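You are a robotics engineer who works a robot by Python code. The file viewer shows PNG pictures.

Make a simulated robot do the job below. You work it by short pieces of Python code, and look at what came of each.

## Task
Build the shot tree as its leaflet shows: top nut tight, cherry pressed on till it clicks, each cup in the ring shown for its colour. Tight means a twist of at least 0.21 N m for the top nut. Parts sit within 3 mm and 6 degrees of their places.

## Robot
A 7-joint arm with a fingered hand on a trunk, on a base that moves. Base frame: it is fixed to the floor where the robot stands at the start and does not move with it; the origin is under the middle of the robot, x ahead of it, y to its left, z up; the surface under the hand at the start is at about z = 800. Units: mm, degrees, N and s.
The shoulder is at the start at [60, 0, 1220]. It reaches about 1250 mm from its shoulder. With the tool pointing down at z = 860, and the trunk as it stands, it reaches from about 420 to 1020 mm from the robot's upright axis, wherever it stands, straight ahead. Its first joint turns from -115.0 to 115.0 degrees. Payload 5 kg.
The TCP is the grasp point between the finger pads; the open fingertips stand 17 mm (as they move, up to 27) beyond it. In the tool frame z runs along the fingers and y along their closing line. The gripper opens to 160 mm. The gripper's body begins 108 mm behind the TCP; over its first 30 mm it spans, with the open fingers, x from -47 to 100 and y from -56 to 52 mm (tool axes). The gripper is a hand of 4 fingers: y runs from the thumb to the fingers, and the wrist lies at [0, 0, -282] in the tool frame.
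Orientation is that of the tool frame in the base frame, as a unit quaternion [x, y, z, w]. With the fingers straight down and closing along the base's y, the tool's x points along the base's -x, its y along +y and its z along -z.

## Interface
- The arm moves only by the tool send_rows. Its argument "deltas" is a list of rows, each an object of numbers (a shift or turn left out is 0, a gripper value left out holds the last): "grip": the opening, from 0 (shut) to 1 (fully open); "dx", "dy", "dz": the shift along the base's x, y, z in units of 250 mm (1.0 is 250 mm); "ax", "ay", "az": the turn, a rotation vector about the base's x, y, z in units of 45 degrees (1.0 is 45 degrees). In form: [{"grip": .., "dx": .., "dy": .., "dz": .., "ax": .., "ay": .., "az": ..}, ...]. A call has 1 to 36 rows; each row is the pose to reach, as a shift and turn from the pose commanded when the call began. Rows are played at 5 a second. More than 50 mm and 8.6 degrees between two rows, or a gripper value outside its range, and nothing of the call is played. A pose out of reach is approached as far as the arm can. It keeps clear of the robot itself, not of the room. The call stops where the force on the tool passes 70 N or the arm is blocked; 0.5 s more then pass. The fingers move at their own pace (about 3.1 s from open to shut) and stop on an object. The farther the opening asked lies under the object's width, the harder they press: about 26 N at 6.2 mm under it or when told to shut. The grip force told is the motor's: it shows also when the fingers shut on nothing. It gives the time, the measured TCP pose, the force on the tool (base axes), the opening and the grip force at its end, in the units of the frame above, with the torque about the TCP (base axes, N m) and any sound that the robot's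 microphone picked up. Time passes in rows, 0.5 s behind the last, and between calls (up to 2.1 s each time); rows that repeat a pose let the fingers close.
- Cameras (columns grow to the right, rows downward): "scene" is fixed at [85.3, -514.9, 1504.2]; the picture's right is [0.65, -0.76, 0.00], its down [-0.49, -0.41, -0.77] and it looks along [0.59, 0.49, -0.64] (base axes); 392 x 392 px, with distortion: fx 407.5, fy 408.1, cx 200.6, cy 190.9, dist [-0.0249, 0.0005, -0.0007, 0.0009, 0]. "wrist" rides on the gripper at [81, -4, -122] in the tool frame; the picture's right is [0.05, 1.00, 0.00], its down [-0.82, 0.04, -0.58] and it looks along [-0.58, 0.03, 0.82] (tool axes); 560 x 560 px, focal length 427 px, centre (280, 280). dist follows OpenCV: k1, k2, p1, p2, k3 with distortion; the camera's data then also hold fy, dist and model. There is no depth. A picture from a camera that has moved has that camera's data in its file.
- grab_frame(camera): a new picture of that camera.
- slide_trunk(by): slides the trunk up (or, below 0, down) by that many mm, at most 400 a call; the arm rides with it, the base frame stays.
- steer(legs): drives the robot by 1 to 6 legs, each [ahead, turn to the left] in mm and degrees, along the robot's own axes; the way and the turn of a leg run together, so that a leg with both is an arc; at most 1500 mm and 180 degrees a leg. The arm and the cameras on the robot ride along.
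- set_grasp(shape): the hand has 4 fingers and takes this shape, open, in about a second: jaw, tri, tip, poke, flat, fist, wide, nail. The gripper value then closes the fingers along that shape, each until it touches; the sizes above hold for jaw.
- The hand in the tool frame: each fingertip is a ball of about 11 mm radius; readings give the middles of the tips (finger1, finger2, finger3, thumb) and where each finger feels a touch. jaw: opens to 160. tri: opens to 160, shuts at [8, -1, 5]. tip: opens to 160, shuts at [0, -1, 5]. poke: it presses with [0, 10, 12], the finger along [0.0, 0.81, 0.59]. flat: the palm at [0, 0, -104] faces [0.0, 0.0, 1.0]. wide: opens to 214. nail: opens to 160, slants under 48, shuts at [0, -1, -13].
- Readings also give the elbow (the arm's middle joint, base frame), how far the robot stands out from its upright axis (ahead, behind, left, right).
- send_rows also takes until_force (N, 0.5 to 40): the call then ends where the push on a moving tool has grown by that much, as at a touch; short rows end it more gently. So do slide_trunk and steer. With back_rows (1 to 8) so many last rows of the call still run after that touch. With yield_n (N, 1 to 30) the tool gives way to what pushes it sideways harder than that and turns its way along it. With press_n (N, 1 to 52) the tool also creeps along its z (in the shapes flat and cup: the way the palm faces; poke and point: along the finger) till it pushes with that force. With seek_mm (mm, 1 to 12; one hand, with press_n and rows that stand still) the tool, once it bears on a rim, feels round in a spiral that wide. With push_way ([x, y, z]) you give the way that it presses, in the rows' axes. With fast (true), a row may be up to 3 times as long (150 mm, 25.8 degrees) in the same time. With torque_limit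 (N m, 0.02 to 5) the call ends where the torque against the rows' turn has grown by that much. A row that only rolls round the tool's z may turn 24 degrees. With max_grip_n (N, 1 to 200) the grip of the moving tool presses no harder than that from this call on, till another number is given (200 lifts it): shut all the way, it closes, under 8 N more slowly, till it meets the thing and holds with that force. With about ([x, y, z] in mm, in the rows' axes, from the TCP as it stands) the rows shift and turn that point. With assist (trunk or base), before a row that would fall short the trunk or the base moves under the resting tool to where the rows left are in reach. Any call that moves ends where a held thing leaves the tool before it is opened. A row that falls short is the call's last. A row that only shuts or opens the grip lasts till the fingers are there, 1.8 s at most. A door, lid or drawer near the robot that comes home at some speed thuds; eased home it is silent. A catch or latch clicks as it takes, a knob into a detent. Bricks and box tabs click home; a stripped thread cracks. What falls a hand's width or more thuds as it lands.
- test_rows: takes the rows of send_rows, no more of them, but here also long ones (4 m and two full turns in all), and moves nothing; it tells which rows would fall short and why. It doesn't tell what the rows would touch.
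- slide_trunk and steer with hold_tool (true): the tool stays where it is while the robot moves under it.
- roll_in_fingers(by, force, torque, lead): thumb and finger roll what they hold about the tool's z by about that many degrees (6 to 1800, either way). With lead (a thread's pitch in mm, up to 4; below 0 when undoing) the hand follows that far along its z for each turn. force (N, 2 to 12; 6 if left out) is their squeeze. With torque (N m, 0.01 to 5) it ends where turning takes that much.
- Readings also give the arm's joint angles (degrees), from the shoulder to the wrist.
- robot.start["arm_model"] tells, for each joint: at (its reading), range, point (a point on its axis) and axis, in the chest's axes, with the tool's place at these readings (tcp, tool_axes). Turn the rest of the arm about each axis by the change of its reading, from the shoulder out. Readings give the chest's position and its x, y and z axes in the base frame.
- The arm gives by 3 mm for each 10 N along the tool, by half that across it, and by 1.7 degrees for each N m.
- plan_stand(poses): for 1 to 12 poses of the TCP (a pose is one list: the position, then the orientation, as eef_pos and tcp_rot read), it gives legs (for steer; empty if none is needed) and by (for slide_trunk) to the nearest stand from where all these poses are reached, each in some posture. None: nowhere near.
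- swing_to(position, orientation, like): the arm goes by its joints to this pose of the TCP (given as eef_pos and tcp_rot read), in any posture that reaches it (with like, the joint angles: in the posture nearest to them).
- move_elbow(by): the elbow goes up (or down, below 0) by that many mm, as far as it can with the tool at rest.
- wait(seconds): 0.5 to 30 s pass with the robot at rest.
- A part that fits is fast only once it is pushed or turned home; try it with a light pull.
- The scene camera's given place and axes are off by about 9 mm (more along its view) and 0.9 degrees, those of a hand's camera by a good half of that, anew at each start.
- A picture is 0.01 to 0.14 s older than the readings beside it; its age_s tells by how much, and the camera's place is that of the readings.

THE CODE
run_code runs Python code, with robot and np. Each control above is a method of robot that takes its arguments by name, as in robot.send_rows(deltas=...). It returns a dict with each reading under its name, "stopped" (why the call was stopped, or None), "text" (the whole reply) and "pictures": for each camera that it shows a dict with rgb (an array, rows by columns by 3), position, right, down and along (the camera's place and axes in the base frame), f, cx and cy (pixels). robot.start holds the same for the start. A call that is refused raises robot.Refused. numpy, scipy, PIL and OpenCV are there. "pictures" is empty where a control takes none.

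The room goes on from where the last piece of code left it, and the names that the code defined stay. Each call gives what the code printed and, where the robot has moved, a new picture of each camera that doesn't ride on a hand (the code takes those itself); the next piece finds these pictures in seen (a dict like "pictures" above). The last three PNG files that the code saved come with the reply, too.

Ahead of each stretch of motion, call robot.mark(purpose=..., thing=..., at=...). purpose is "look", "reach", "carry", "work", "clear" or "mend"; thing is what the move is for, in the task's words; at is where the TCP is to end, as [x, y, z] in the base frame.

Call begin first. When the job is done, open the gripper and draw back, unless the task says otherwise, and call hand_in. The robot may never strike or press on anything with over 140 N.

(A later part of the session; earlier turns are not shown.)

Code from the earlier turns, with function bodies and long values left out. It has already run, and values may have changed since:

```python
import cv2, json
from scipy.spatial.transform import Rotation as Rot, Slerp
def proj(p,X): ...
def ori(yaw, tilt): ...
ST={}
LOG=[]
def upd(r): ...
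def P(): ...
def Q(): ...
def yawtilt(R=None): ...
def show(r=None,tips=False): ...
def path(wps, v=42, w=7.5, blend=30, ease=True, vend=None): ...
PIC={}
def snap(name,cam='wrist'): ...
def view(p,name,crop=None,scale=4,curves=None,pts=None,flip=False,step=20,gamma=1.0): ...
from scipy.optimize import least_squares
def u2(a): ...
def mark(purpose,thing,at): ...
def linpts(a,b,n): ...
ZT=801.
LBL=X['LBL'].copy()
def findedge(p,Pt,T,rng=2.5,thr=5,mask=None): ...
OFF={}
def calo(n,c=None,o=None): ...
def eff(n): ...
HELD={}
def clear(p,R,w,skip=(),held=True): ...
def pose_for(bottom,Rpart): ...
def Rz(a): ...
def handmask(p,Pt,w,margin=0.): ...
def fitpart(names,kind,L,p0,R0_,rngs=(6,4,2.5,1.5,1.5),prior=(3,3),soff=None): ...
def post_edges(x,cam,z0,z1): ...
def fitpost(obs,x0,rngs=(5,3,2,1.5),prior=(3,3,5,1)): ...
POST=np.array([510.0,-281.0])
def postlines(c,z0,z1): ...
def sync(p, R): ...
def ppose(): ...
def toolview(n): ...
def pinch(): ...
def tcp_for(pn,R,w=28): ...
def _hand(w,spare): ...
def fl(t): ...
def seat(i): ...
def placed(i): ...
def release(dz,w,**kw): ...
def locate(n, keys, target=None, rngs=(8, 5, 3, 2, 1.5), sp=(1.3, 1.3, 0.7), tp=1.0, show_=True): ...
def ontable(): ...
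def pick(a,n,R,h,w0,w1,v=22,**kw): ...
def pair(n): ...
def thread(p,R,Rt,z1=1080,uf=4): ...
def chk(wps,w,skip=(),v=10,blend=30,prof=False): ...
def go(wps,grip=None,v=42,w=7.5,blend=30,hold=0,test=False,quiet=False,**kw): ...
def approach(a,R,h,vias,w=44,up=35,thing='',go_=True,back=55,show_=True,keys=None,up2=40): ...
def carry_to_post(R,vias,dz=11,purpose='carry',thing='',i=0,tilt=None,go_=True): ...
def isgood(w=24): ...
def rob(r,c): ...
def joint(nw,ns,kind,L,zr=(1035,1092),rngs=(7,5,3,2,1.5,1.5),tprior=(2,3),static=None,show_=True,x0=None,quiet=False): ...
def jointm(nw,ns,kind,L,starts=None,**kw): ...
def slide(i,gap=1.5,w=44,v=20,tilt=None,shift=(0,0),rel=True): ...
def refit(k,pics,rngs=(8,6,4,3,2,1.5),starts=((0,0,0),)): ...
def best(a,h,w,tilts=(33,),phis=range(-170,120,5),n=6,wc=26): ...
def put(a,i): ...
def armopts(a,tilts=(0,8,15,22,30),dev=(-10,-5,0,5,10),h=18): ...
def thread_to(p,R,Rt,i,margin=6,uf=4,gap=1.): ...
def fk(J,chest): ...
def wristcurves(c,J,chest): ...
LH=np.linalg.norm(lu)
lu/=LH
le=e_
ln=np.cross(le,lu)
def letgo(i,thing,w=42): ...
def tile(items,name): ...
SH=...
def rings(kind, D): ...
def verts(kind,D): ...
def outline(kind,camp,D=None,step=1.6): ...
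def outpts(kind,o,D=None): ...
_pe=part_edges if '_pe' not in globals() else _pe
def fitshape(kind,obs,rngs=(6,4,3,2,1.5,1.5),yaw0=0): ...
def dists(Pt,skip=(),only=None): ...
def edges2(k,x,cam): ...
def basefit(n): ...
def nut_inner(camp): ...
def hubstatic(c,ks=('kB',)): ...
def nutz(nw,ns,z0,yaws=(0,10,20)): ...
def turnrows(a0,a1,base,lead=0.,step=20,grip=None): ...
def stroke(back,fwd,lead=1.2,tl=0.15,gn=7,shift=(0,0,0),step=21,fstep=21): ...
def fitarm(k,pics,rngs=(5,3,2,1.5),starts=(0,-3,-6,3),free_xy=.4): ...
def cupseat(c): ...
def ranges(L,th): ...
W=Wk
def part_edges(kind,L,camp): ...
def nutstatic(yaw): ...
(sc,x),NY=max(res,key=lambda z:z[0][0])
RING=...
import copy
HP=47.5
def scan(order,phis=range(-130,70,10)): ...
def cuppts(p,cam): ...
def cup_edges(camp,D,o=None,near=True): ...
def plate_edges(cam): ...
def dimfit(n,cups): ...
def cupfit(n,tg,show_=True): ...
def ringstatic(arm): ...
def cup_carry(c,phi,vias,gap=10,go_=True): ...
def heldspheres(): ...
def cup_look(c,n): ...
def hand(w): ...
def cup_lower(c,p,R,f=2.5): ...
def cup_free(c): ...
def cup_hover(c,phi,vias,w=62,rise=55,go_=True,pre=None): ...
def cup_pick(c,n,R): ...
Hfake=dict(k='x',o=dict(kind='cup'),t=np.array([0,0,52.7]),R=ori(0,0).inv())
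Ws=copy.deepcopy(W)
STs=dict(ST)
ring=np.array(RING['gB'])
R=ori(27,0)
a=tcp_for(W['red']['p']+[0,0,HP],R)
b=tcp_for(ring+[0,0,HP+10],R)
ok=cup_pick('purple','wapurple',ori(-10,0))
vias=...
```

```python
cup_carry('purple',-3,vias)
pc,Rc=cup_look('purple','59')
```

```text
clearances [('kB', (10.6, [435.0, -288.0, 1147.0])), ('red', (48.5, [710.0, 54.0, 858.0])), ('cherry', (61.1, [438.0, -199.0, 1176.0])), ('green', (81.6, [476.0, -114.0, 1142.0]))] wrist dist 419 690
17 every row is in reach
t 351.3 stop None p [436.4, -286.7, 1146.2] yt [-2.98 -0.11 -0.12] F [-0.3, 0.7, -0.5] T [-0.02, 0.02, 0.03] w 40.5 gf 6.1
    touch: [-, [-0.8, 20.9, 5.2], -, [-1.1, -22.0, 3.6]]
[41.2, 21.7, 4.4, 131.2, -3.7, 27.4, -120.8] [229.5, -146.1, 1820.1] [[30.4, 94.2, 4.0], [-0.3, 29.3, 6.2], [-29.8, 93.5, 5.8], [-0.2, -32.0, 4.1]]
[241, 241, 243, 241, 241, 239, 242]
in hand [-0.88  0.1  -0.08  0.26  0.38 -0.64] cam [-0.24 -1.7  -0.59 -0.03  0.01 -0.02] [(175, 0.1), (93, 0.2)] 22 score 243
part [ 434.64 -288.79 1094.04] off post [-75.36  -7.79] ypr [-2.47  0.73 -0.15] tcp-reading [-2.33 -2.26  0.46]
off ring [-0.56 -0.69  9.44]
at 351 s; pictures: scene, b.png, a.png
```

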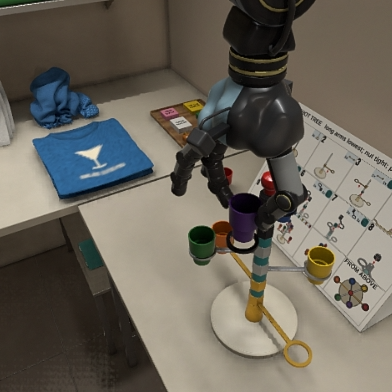

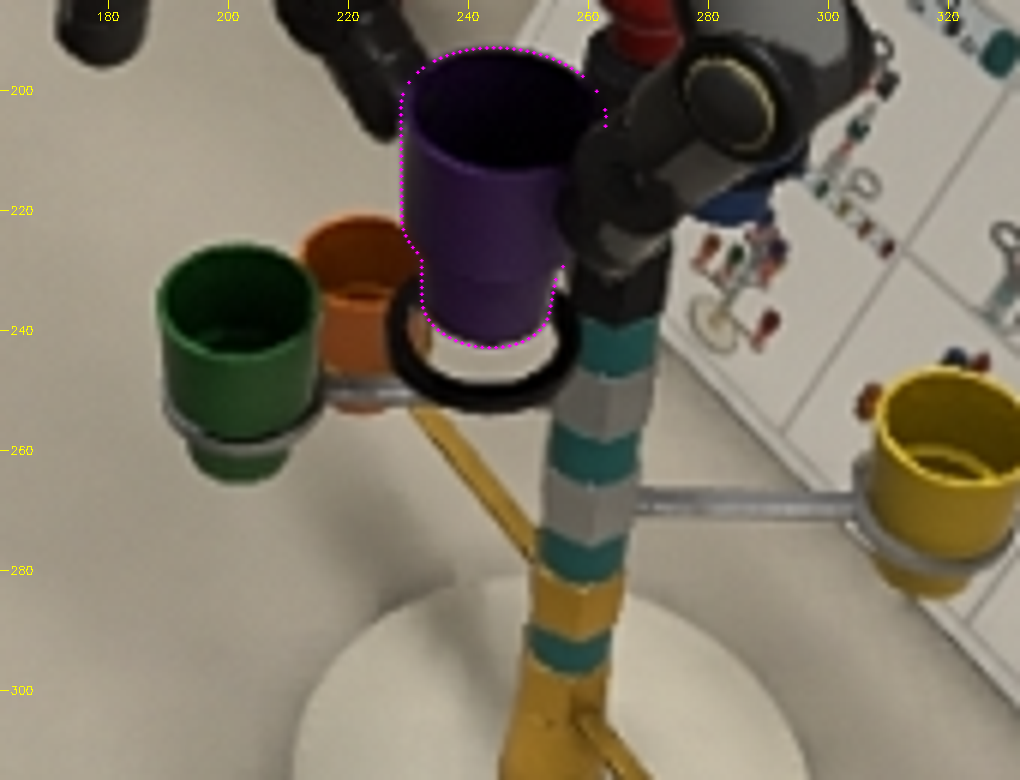

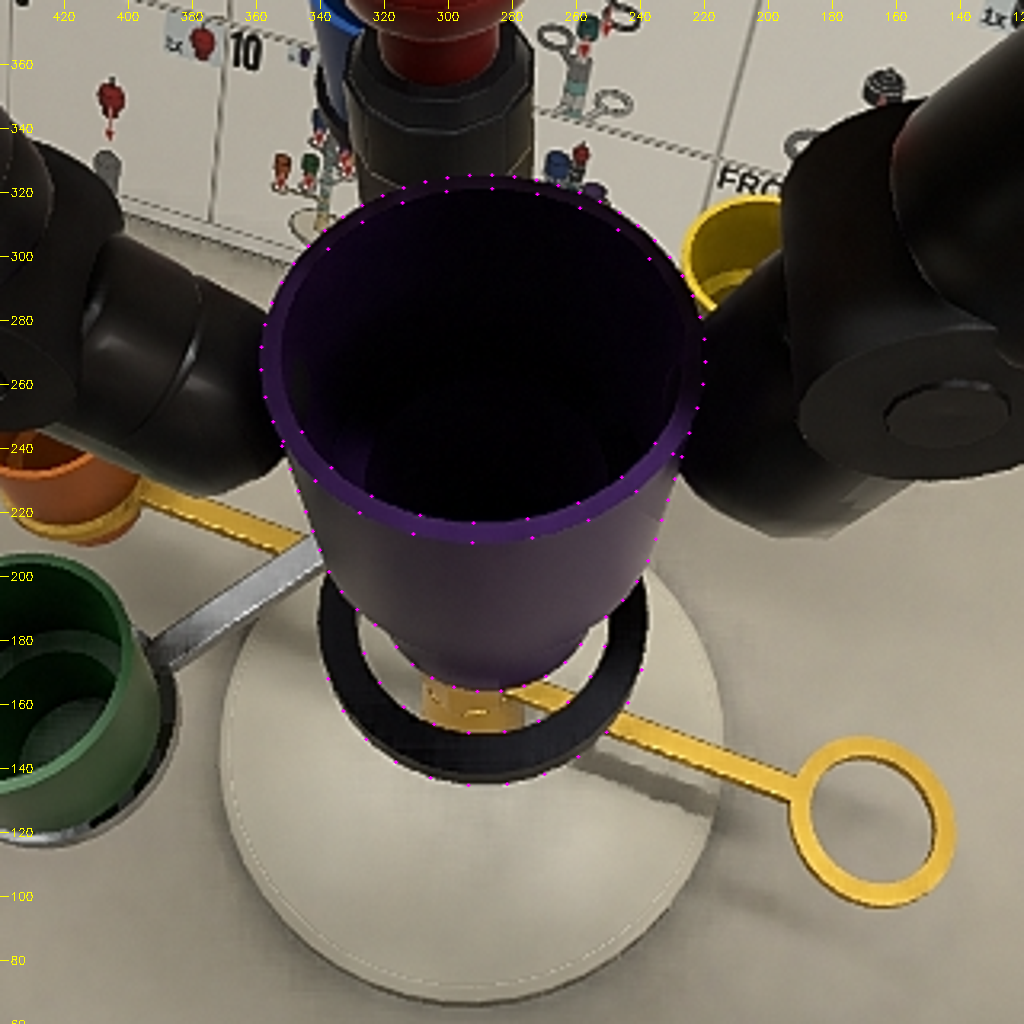

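```python
cup_lower('purple',pc,Rc)
nw,ns=pair('60'); view(PIC[nw],'a.png',(140,120,440,460),3.1,flip=True,gamma=.6); view(PIC[ns],'b.png',(170,60,392,340),4)
for e in LOG:
    if 225<e.get('time',0)<283: print(e['time'],e['eef_pos'],np.round(yawtilt(Rot.from_quat(e['tcp_rot']))[0],1),e['wrist_torque'],e['gripper_width'],e['finger_force'],str(e.get('stopped'))[:70],{k:v for k,v in e.items() if k in('heard','rolled','mean torque')})
```

```text
clear (37.3, 'nut') (37.3, 'nut')
t 354.2 stop stopped in row 10: the force on the tool changed by as much as was asked; the commanded pose now lies on the row's line, as far along as the tool got p [435.1, -286.0, 1111.6] yt [-2.98  0.11  0.23] F [0.5, -0.1, 1.8] T [0.02, 0.0, 0.01] w 40.5 gf 6.1
    touch: [-, [0.7, 21.0, 4.5], -, [0.3, -20.8, 3.0]]
    stopped in row 10: the force on the tool changed by as much as was asked; the commanded pose now lies on the row's line, as far along as the tool got
foot [ -1.6   0.3 -25.2]
225.5 [510.1, -278.9, 1125.9] -149.9 [0.01, -0.02, 0.01] 38.1 0.0 None {}
228.7 [510.5, -278.9, 1121.6] 49.9 [0.06, -0.01, 0.02] 23.8 7.1 None {}
238.0 [510.9, -279.5, 1122.3] 49.8 [0.0, -0.04, 0.08] 24.5 7.3 None {}
247.3 [510.5, -279.3, 1119.6] 49.8 [0.02, 0.04, 0.05] 24.8 7.0 None {}
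257.2 [511.3, -279.7, 1118.5] 49.8 [-0.03, 0.01, 0.03] 25.1 8.0 None {}
267.0 [511.4, -280.6, 1119.7] 64.8 [-0.02, -0.02, 0.14] 25.6 12.5 stopped in row 34: the torque grew by the amount asked; the commanded  {}
269.6 [511.5, -280.7, 1119.5] 55.5 [0.0, 0.03, 0.26] 25.1 16.8 stopped in row 6: the torque grew by the amount asked; the commanded p {}
271.3 [511.5, -280.6, 1119.5] 55.2 [0.0, 0.01, -0.04] 47.2 0.0 None {}
274.8 [735.8, -24.3, 872.7] 79.9 [0.02, -0.02, -0.01] 47.2 0.0 None {}
277.5 [736.8, -24.2, 828.7] 79.9 [0.04, 0.03, 0.02] 27.1 12.0 None {}
282.2 [511.2, -281.5, 1170.8] -149.7 [0.02, 0.03, -0.01] 27.0 11.8 None {}
at 354 s; pictures: scene, a.png, b.png
```

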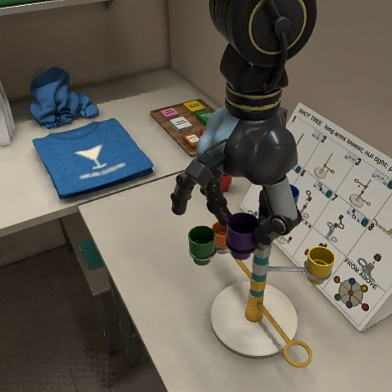

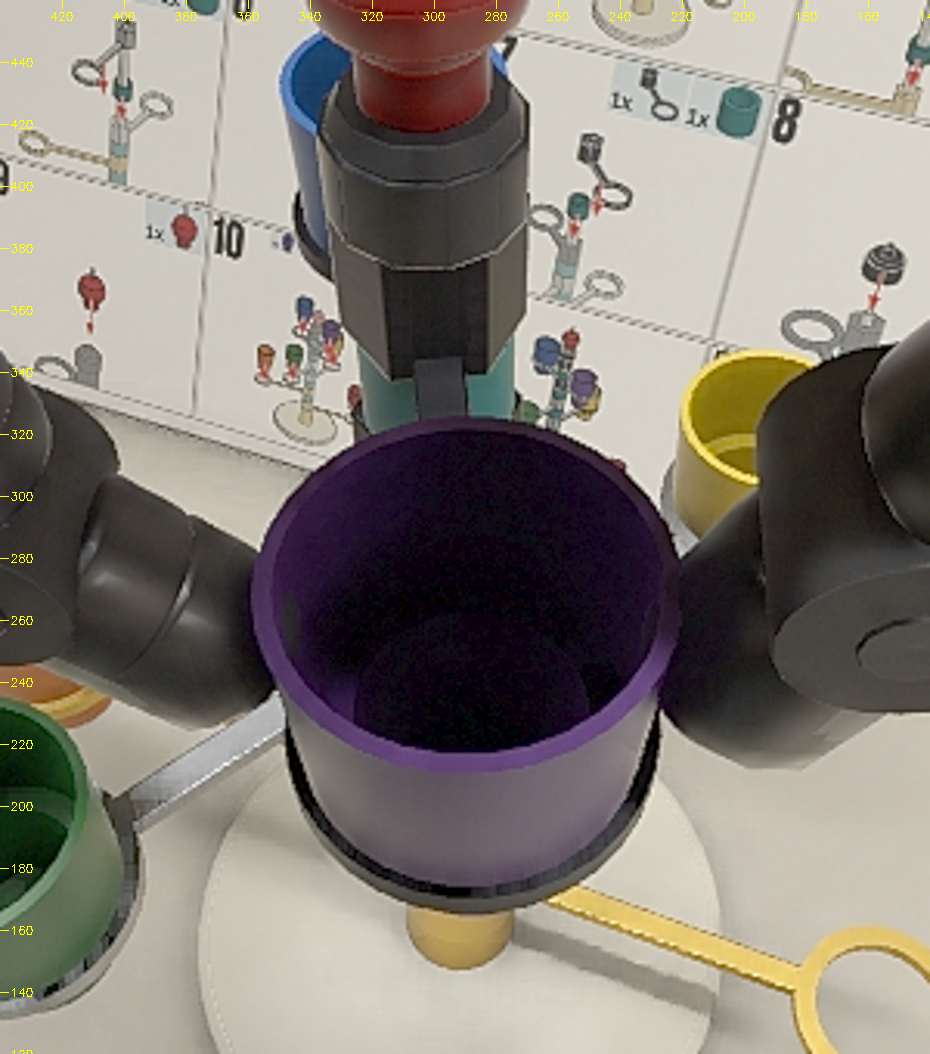

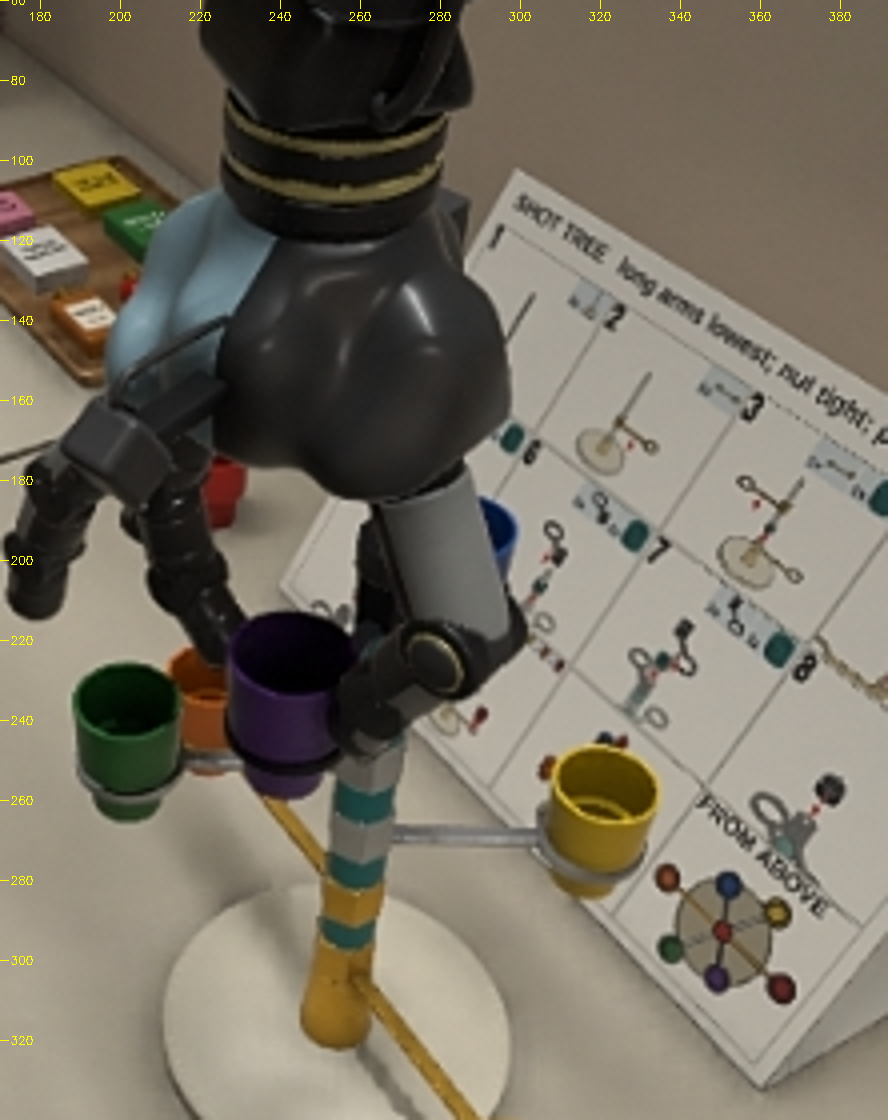

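```python
print(SH['nut'])
view(PIC['w60'],'a.png',(255,320,345,450),8,flip=True,gamma=.5,step=10)
print(NY)
```

```text
{'R': np.float64(14.858664547625244), 'h1': np.float64(14.045802039867732), 'r2': np.float64(13.534382311328118), 'r3': np.float64(11.840396519624782), 'h2': np.float64(17.923932558524047), 'rp': np.float64(3.502329003922453), 'h3': 24.8, 'rp2': 2.2, 'h4': 26.3}
15
at 354 s; pictures: a.png
```

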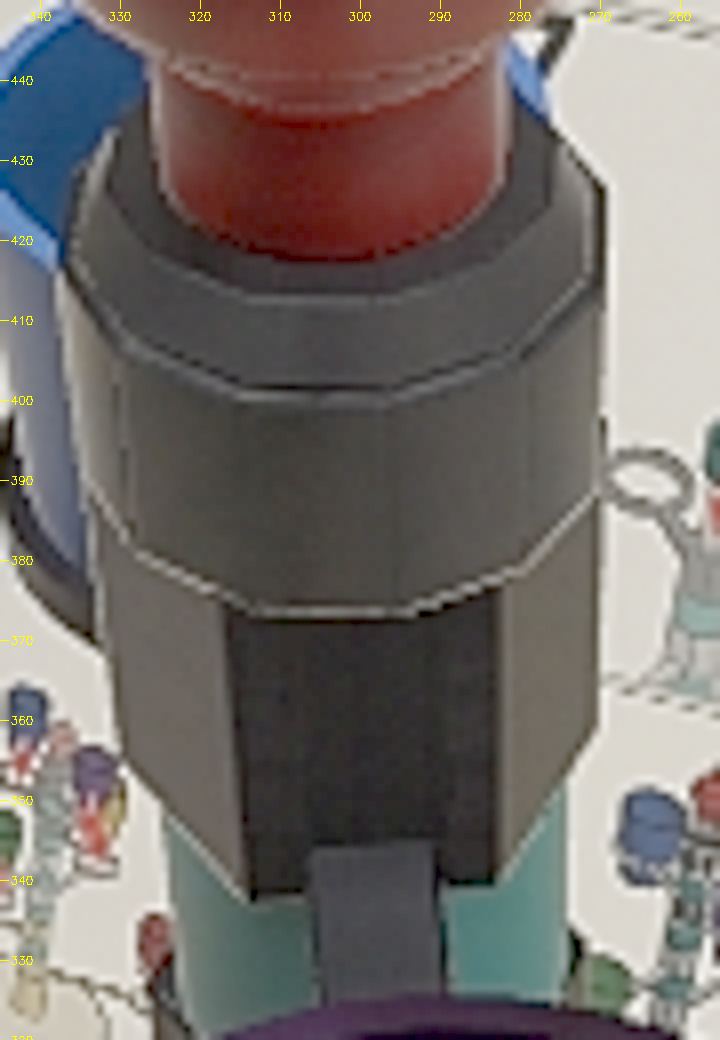

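```python
def nut_lines(cam,yaw):
    D=SH['nut']; E=[]; c0=np.r_[POST,1104.]
    for r,z in [(D['R']-.1,D['h1']),(D['r3'],D['h2']),(D['R']-.1,0)]:
        V=np.array([c0+u2(yaw+30*i)*r+[0,0,z] for i in range(12)])
        for i in range(12):
            a,b=V[i],V[(i+1)%12]
            if np.cos(np.radians(yaw+30*i+15-185))>.25: E.append(linpts(a*.85+b*.15,a*.15+b*.85,6))
    return np.vstack([e[0] for e in E]),np.vstack([e[1] for e in E])
def sample(p,uv):
    g=cv2.GaussianBlur(np.sqrt(p['rgb'].astype(np.float32).mean(2)),(0,0),.6)
    return cv2.remap(g,(uv[:,0]-.5).astype(np.float32)[None],(uv[:,1]-.5).astype(np.float32)[None],cv2.INTER_CUBIC)[0]
def nutsurf(yaw,dz=0):
    # points on the nut's facets (side, chamfer, top), front half
    D=SH['nut']; pts=[]
    prof=[(D['R'],z) for z in np.arange(-.3,14,.35)]+[(D['R']+(D['r3']-D['R'])*t,D['h1']+(D['h2']-D['h1'])*t) for t in np.linspace(0,1,14)]+[(D['r3']-t,D['h2']) for t in (.4,.8,1.2)]
    for a in np.arange(-62,62,1.):
        al=185+a; loc=(al-NY0)%30-15; k=np.cos(np.radians(15))/np.cos(np.radians(loc))
        for r,z in prof: pts.append(u2(al+yaw)*r*k+[0,0,z])
    return np.array(pts)+np.r_[POST,1104.]
def yawfit(n):
    x=np.zeros(7); best_=None
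    def un(x): return calo(n,o=np.r_[x[:3],0,0,0])
    for y0 in (12,16,20,24):
        x=np.array([-.3,-1.5,-.5,y0,0,0,0.])
        for rng in (3,2,1.5,1.2):
            c=un(x); Pt,T=nut_lines(c['position'],20+0*x[3]); 
            c0=np.r_[POST,0]
            def pn(x): return Rz(x[3]-20).apply(Pt-c0)+c0
            q,nn,ok=findedge(c,pn(x),Rz(x[3]-20).apply(T),rng,1.5)
            R=Rz(W['kB']['beta']); E,T2=_pe('arm',75,R.inv().apply(c['position']-W['kB']['p'])); m=(E[:,0]<22)&(E[:,2]<22); E=E[m];T2=T2[m]
            def ph(x): return W['kB']['p']+Rz(W['kB']['beta']+x[4]).apply(E)
            q2,n2,ok2=findedge(c,ph(x),R.apply(T2),rng,1.5)
            def f(x):
                c=un(x); return np.r_[rob(np.r_[((proj(c,pn(x))-q)*nn).sum(1)[ok],((proj(c,ph(x))-q2)*n2).sum(1)[ok2]]/.5,1.),x[:3]/1.5,x[4]/5,x[5:]]
            s=least_squares(f,x); x=s.x
        sc=np.exp(-s.fun[:-6]**2).sum()
        if best_ is None or sc>best_[0]: best_=(sc,x,np.vstack([proj(un(x),pn(x)),proj(un(x),ph(x))]))
    print(n,np.round(best_[1][:5],2),round(best_[0])); return best_
b=yawfit('w60'); NY0=b[1][3]; OFF['w60']=np.r_[b[1][:3],0,0,0]
view(PIC['w60'],'a.png',(255,320,345,450),8,flip=True,gamma=.5,step=10,pts=b[2])
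```

```text
w60 [-0.28 -1.67  0.23 14.56  0.33] 93
at 354 s; pictures: a.png
```

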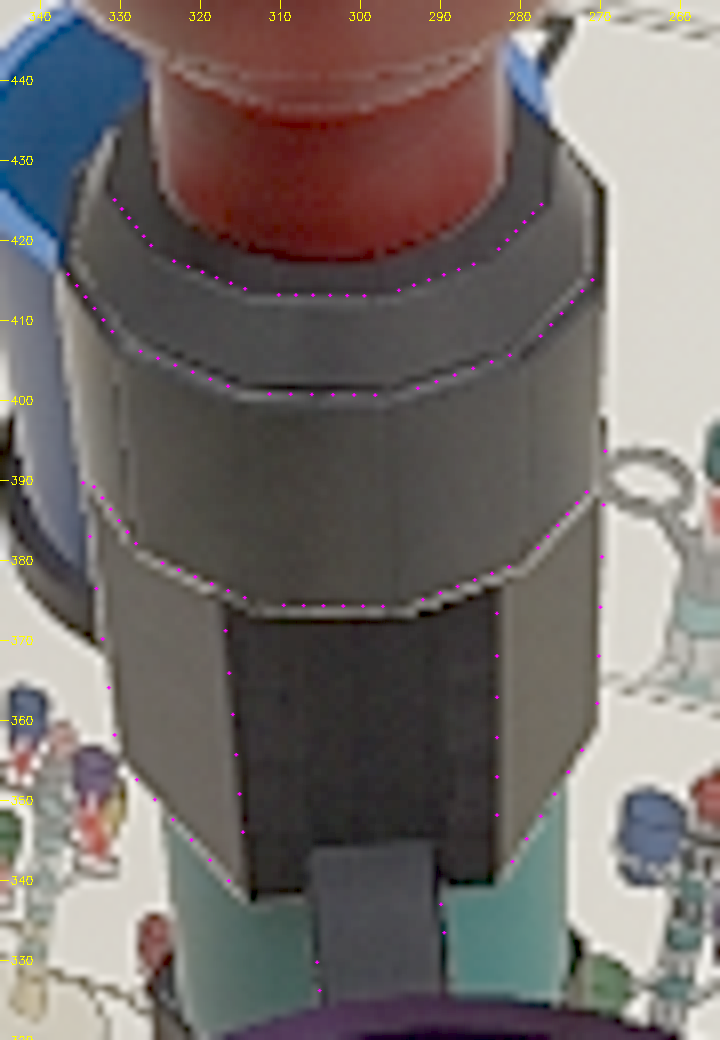

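```python
tdir=np.array([0.12,-0.993,0]); p0=P()
mark('mend','top arm',p0+tdir*6)
rows=[dict(dx=tdir[0]*s/250,dy=tdir[1]*s/250,dz=0.3/250) for s in (1,2,2.8,3.6,4.4,5.2,6.0)]
r=upd(robot.send_rows(deltas=rows,until_force=2.0)); show(r,True); print(P()-p0)
nw,ns=pair('61'); b=yawfit(nw)
view(PIC[nw],'a.png',(140,120,440,460),3.1,flip=True,gamma=.6,pts=b[2]); view(PIC[ns],'b.png',(170,160,340,300),6)
```

```text
t 355.9 stop stopped in row 6: the force on the tool changed by as much as was asked; the commanded pose now lies on the row's line, as far along as the tool got p [435.2, -290.1, 1110.9] yt [-2.98  0.11  0.35] F [0.0, 1.2, -0.4] T [0.04, 0.04, 0.0] w 40.5 gf 6.0
    touch: [-, [0.1, 21.6, 5.2], -, [-0.3, -21.1, 2.7]]
    stopped in row 6: the force on the tool changed by as much as was asked; the commanded pose now lies on the row's line, as far along as the tool got
   tips [[30.4, 94.2, 4.0], [-0.3, 29.3, 6.2], [-29.8, 93.5, 5.8], [-0.7, -30.9, 3.7]] J [41.8, 25.9, 4.5, 131.5, -4.1, 22.7, -121.0]
[ 0.1 -4.1 -0.7]
w61 [ 0.28 -1.35  0.57 13.8   0.52] 93
at 356 s; pictures: scene, a.png, b.png
```

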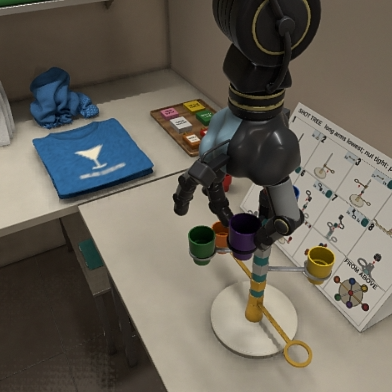

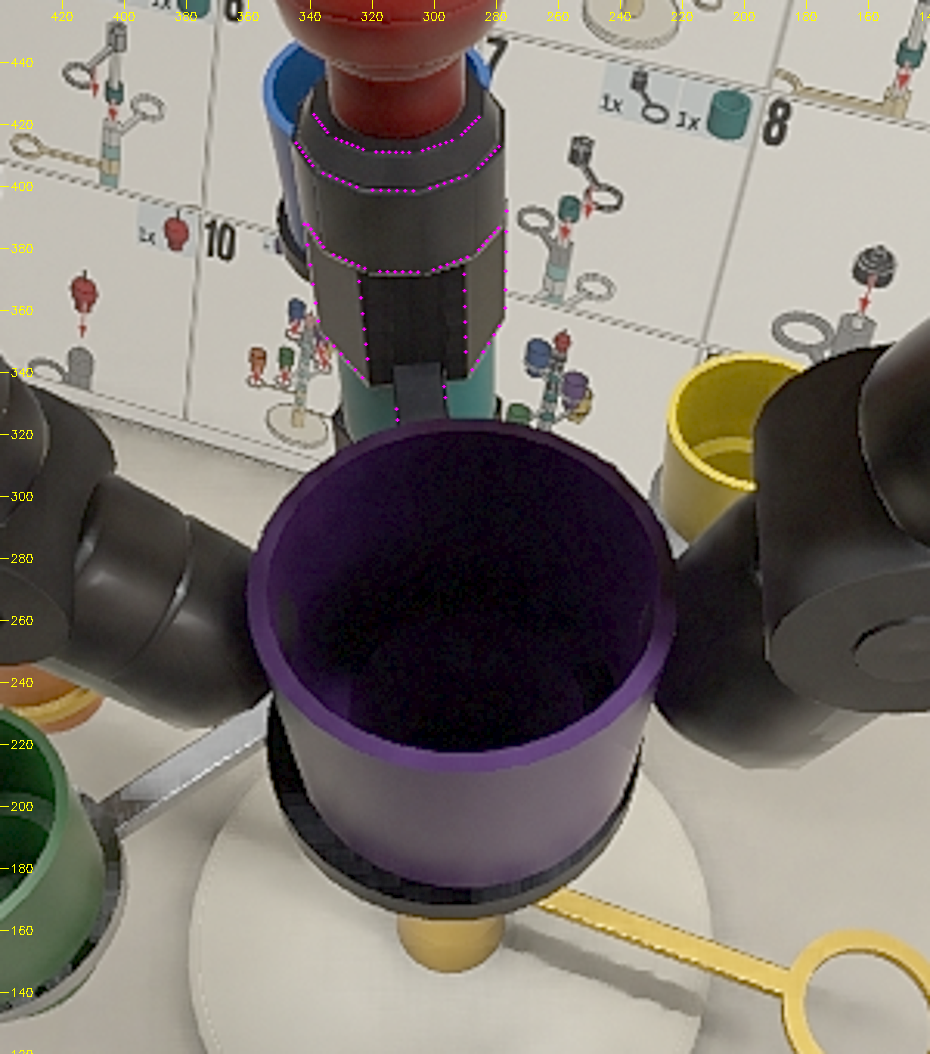

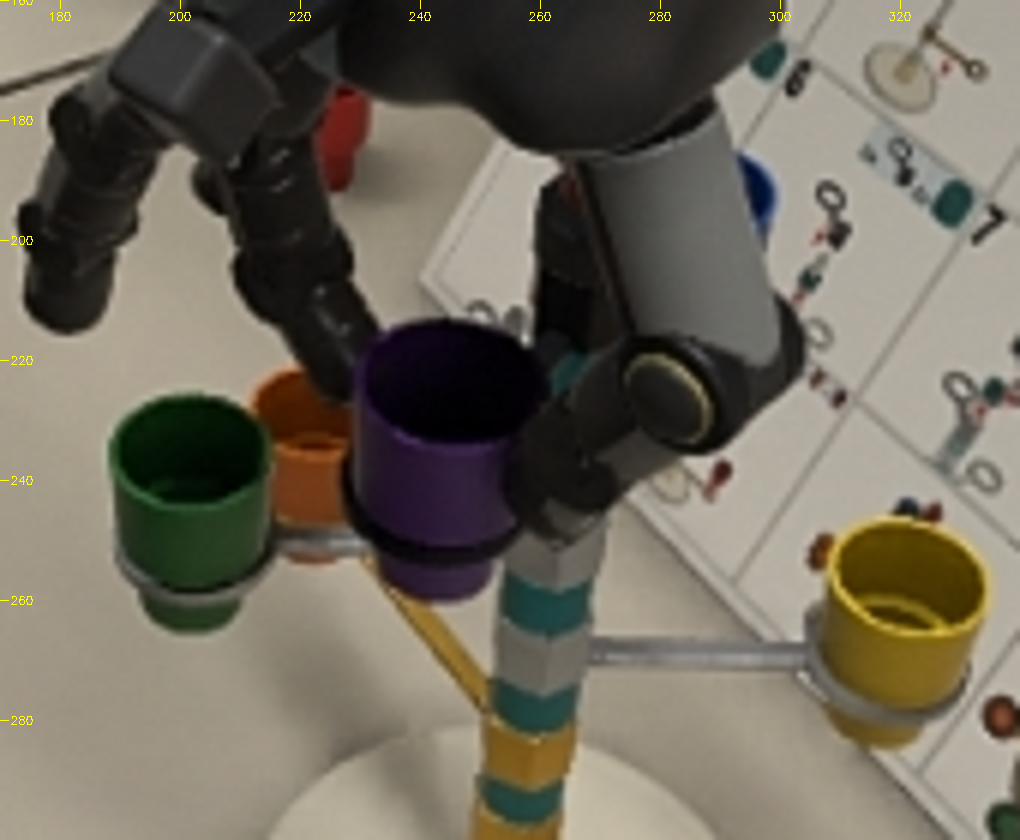

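```python
HELD['t']=np.array([-.8,0,52.7]); HELD['R']=ori(0,0).inv()
for n in ('60','61'):
    p,R,x=jointm('w'+n,'s'+n,'cup',0,static=lambda c:(lambda a,b:(np.vstack([a[0],b[0]]),np.vstack([a[1],b[1]])))(ringstatic('kB')(c),nut_lines(c['position'],14.3)),rngs=(3,2,1.5,1.5))
    print('off ring',np.round(p-np.array(RING['kB']),2),'shoulder',np.round(p+R.apply([0,0,25.7])-np.array(RING['kB']),2))
```

```text
[301, 301, 302, 301, 303, 300, 260]
in hand [-0.02  0.13 -0.43  0.26  0.34 -4.21] cam [-0.49 -1.17  0.13  0.04 -0.06 -0.2 ] [(176, 0.17), (96, 0.22)] 104 score 301
part [ 434.25 -287.75 1058.34] off post [-75.75  -6.75] ypr [ 1.06 -0.04  0.07] tcp-reading [-2.12  1.97 -0.29]
off ring [ -0.95   0.35 -26.26] shoulder [-0.96  0.32 -0.56]
[310, 311, 310, 313, 310, 303, 300]
in hand [ 0.53  0.76 -0.37  0.11  0.89  0.27] cam [ 0.43 -0.93  0.05  0.1  -0.08 -0.19] [(181, 0.17), (98, 0.17)] 104 score 310
part [ 434.53 -290.06 1058.69] off post [-75.47  -9.06] ypr [-3.54  0.61  0.32] tcp-reading [-1.26 -1.09  0.12]
off ring [ -0.67  -1.96 -25.91] shoulder [-0.4  -2.13 -0.21]
at 356 s; pictures: a.png, b.png
```

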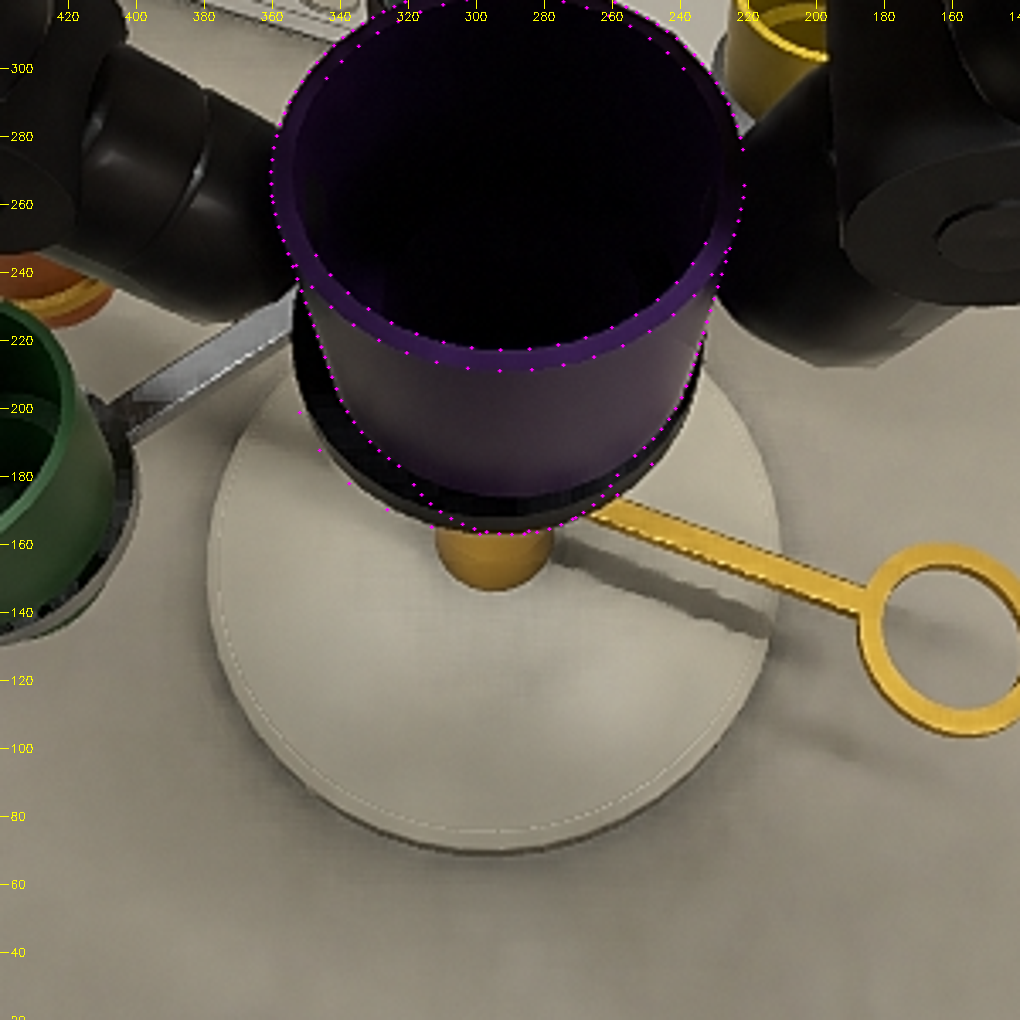

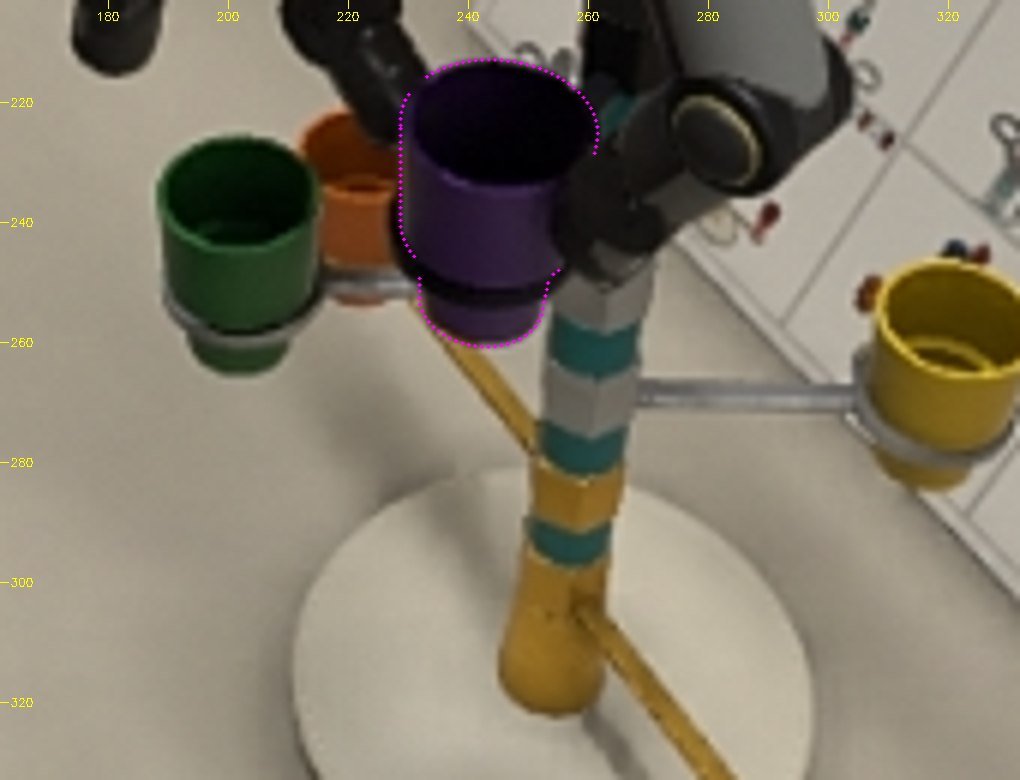

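```python
HELD.clear(); W['purple']=dict(kind='cup',p=np.array(RING['kB'])+[0,-1.8,-25.7],on_table=False)
n=cup_hover('red',24,[(np.array([445,-150,1175]),ori(0,0))],rise=62,pre='purple')
```

```text
clearances [('purple', (7.3, [435.0, -290.0, 1116.0])), ('red', (22.5, [798.0, 20.0, 891.0])), ('leaf', (35.7, [798.0, 20.0, 911.0])), ('cherry', (64.3, [483.0, -132.0, 1149.0]))] wrist dist 428 764
18 every row is in reach
t 357.6 stop None p [435.1, -290.3, 1110.9] yt [-2.98  0.11  0.35] F [0.1, -0.2, -0.4] T [-0.01, 0.04, -0.01] w 61.8 gf 0.0
    mean force: [0.09, 0.2, 0.02]
   tips [[30.2, 122.0, -12.8], [-0.9, 40.9, 5.9], [-30.2, 124.0, -15.7], [-0.1, -42.6, 4.8]] J [41.8, 25.9, 4.4, 131.5, -4.1, 22.7, -121.0]
t 361.8 stop None p [797.6, 21.7, 890.8] yt [23.79  0.18 -0.27] F [-0.2, 0.6, 0.7] T [0.0, -0.01, 0.0] w 61.9 gf 0.0
[4.7, 64.6, 9.4, 85.8, -16.9, 30.7, -100.0] [528.4, -31.3, 1546.7]
[180, 180, 66, 62, 180, 66, 60, 69, 67, 72, 63, 57, 63]
cam [-0.12 -0.29  0.22 -0.04 -0.21 -0.  ] {'red': [0.1, 0.2]} [203]
at 362 s; pictures: scene, a.png
```

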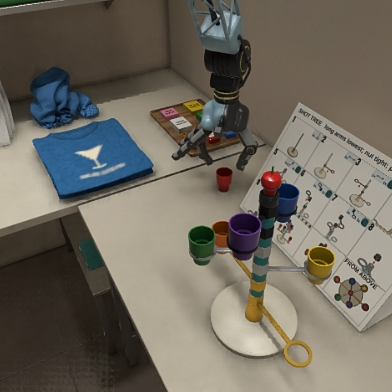

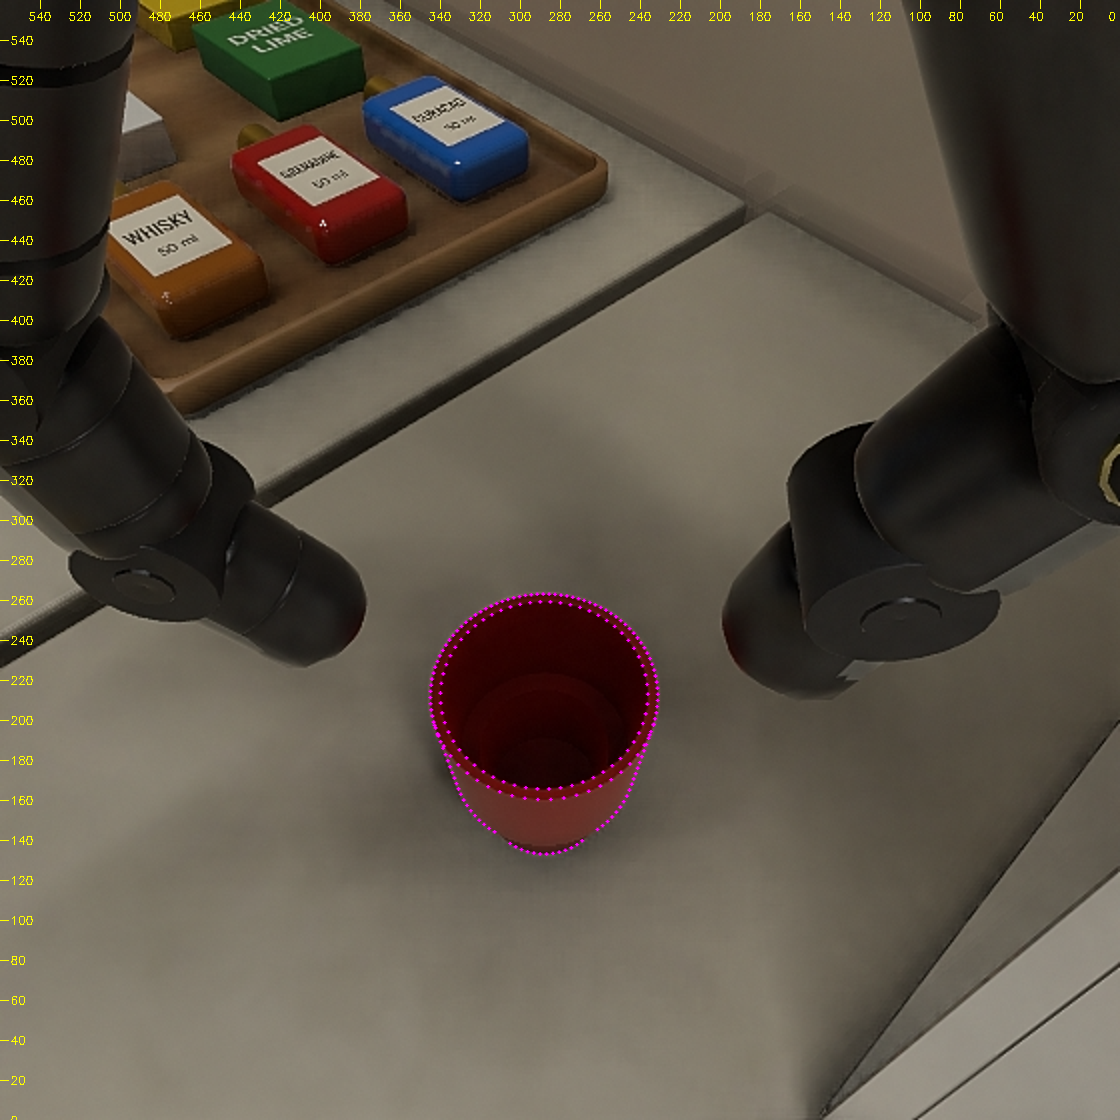

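```python
c=calo('wared'); edge=np.array([LBL+np.array(lu)*t for t in np.linspace(0,LH,40)])
snap('s62','scene'); cs=calo('s62')
H=hand(62); Hp=P()+Q().apply(H[18:36,:3])
view(PIC['wared'],'a.png',(0,0,280,280),3,pts=proj(c,edge[:12]),flip=True)
view(PIC['s62'],'b.png',(170,60,340,240),5.5,pts=np.vstack([proj(cs,edge),proj(cs,Hp)]))
R=ori(24,0); a=tcp_for(W['red']['p']+[0,0,HP],R); print([clear(a+[0,0,z],R,62,('red',)) for z in (0,10,20,38)])
```

```text
[(22.6, 'leaf'), (23.8, 'leaf'), (25.6, 'leaf'), (29.8, 'leaf')]
at 362 s; pictures: a.png, b.png
```

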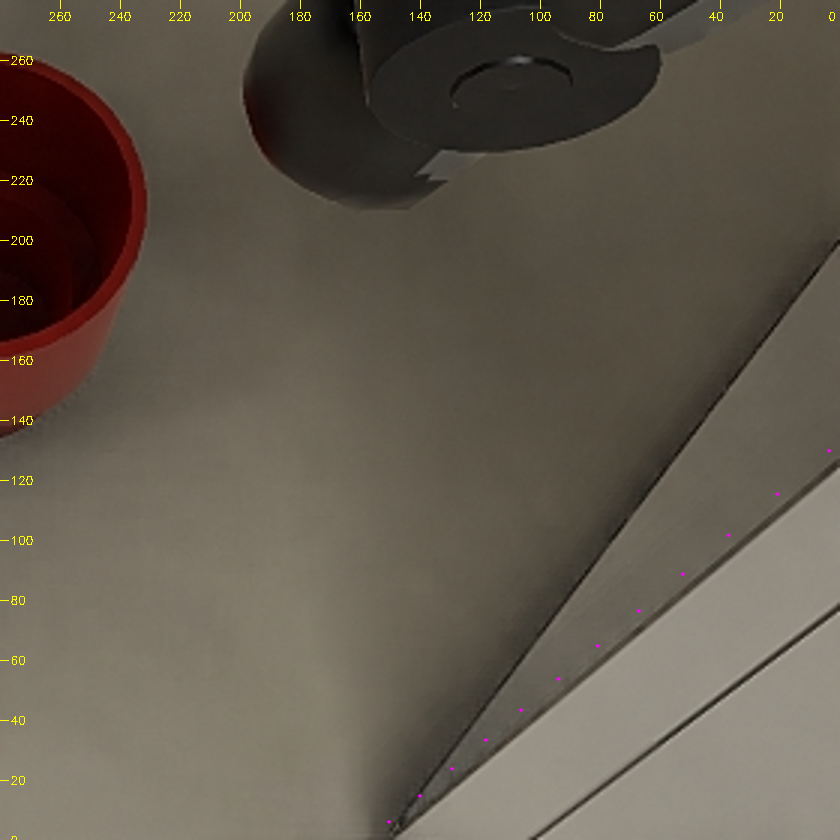

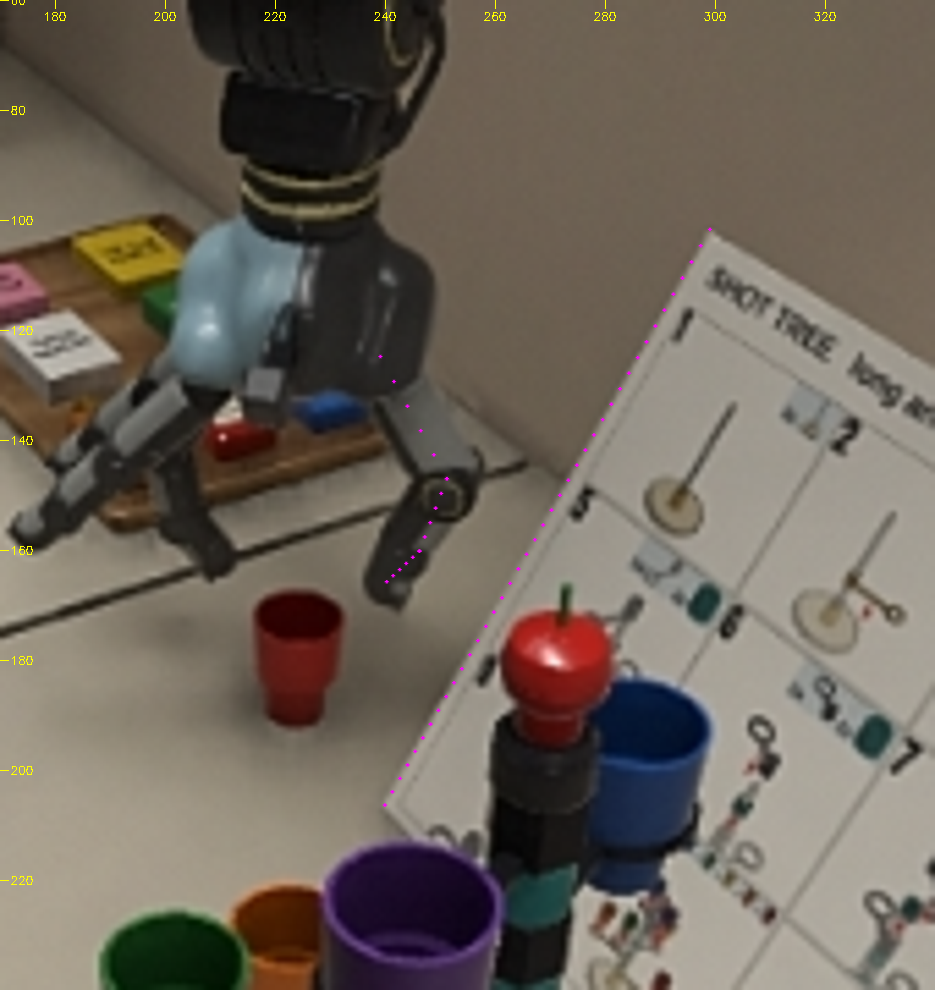

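```python
ok=cup_pick('red','wared',ori(24,0)); print(ok)
if ok:
    p0=P(); R=ori(25,0); ring=np.array(RING['gB']); B=pose_for(ring+[0,0,10],Rz(25))
    def prof(wp):
        for p,R_,s in path(wp,v=35,w=5): print(np.round(p),clear(p,R_,40),end='; ')
        print()
    wpA=[(p0+[-8,8,90],Q()),(np.array([715,-200,1135]),R),(np.array([680,-400,1135]),R),(np.array([560,-520,1040]),R),(np.array([478,-480,955]),R),(B[0]+[0,0,18],B[1]),B]
    chk(wpA,40); go(wpA,test=True); prof(wpA)
```

```text
rebase by [ 0.32 -1.75  0.47]
step [  0.    0.1 -38.4] (22.6, 'leaf') (29.6, 'leaf')
t 364.2 stop None p [798.9, 20.7, 852.2] yt [23.79  0.09 -0.14] F [0.9, -0.1, -1.0] T [0.01, -0.02, 0.0] w 38.7 gf 6.0
    touch: [-, [0.7, 19.9, 6.0], -, [-1.2, -22.3, 3.1]]
   tips [[29.7, 107.6, -2.4], [-0.1, 27.8, 6.4], [-29.9, 115.4, -6.9], [-0.3, -32.6, 4.2]] J [4.0, 68.3, 8.4, 83.5, -16.2, 29.3, -100.5]
True
clearances [('gB', (11.0, [464.0, -398.0, 928.0])), ('leaf', (27.9, [798.0, 21.0, 857.0])), ('blue', (41.1, [626.0, -454.0, 1092.0])), ('yellow', (43.8, [529.0, -505.0, 1008.0]))] wrist dist 587 774
26 every row is in reach
[797.  22. 870.] (30.9, 'leaf'); [794.  25. 904.] (43.4, 'leaf'); [790.  23. 938.] (55.3, 'leaf'); [782.   2. 965.] (53.4, 'leaf'); [773. -24. 987.] (56.2, 'leaf'); [ 765.  -50. 1008.] (64.8, 'leaf'); [ 756.  -76. 1030.] (74.1, 'leaf'); [ 748. -102. 1052.] (83.9, 'leaf'); [ 739. -128. 1074.] (93.8, 'leaf'); [ 730. -153. 1096.] (103.6, 'leaf'); [ 722. -179. 1118.] (113.4, 'leaf'); [ 714. -210. 1133.] (102.8, 'blue'); [ 707. -244. 1135.] (86.9, 'blue'); [ 701. -278. 1135.] (72.2, 'blue'); [ 695. -313. 1135.] (54.8, 'blue'); [ 689. -347. 1135.] (49.0, 'blue'); [ 683. -381. 1134.] (52.0, 'blue'); [ 668. -411. 1125.] (56.0, 'blue'); [ 647. -433. 1109.] (47.5, 'blue'); [ 625.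 -455. 1092.] (41.2, 'blue'); [ 603. -477. 1074.] (52.2, 'blue'); [ 582. -498. 1057.] (60.1, 'yellow'); [ 558. -513. 1037.] (51.4, 'yellow'); [ 534. -507. 1013.] (43.9, 'yellow'); [ 511. -496.  989.] (50.5, 'yellow'); [ 489. -483.  966.] (64.1, 'yellow'); [ 474. -456.  952.] (41.3, 'gB'); [ 468. -421.  948.] (29.2, 'gB'); [ 465. -399.  940.] (21.8, 'gB'); [ 464. -398.  928.] (11.0, 'gB');
at 364 s; pictures: scene
```

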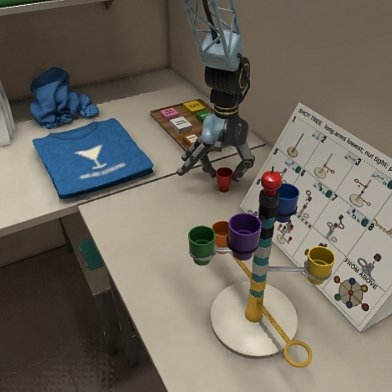

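```python
pl=path(wpA,v=20,w=5); pts=[]
for p,R_,s in pl:
    if p[1]<-380:
        for q in ([0,-100,-50],[0,0,53]): 
            X_=p+R_.apply(q); pts.append([X_[0],X_[1],ZT])
pts=np.array(pts)
view(PIC['w53'],'a.png',None,1.8,pts=proj(calo('w53'),pts),flip=True)
view(PIC['w45'],'b.png',None,1.8,pts=proj(calo('w45'),pts),flip=True)
```

```text
at 364 s; pictures: a.png, b.png
```

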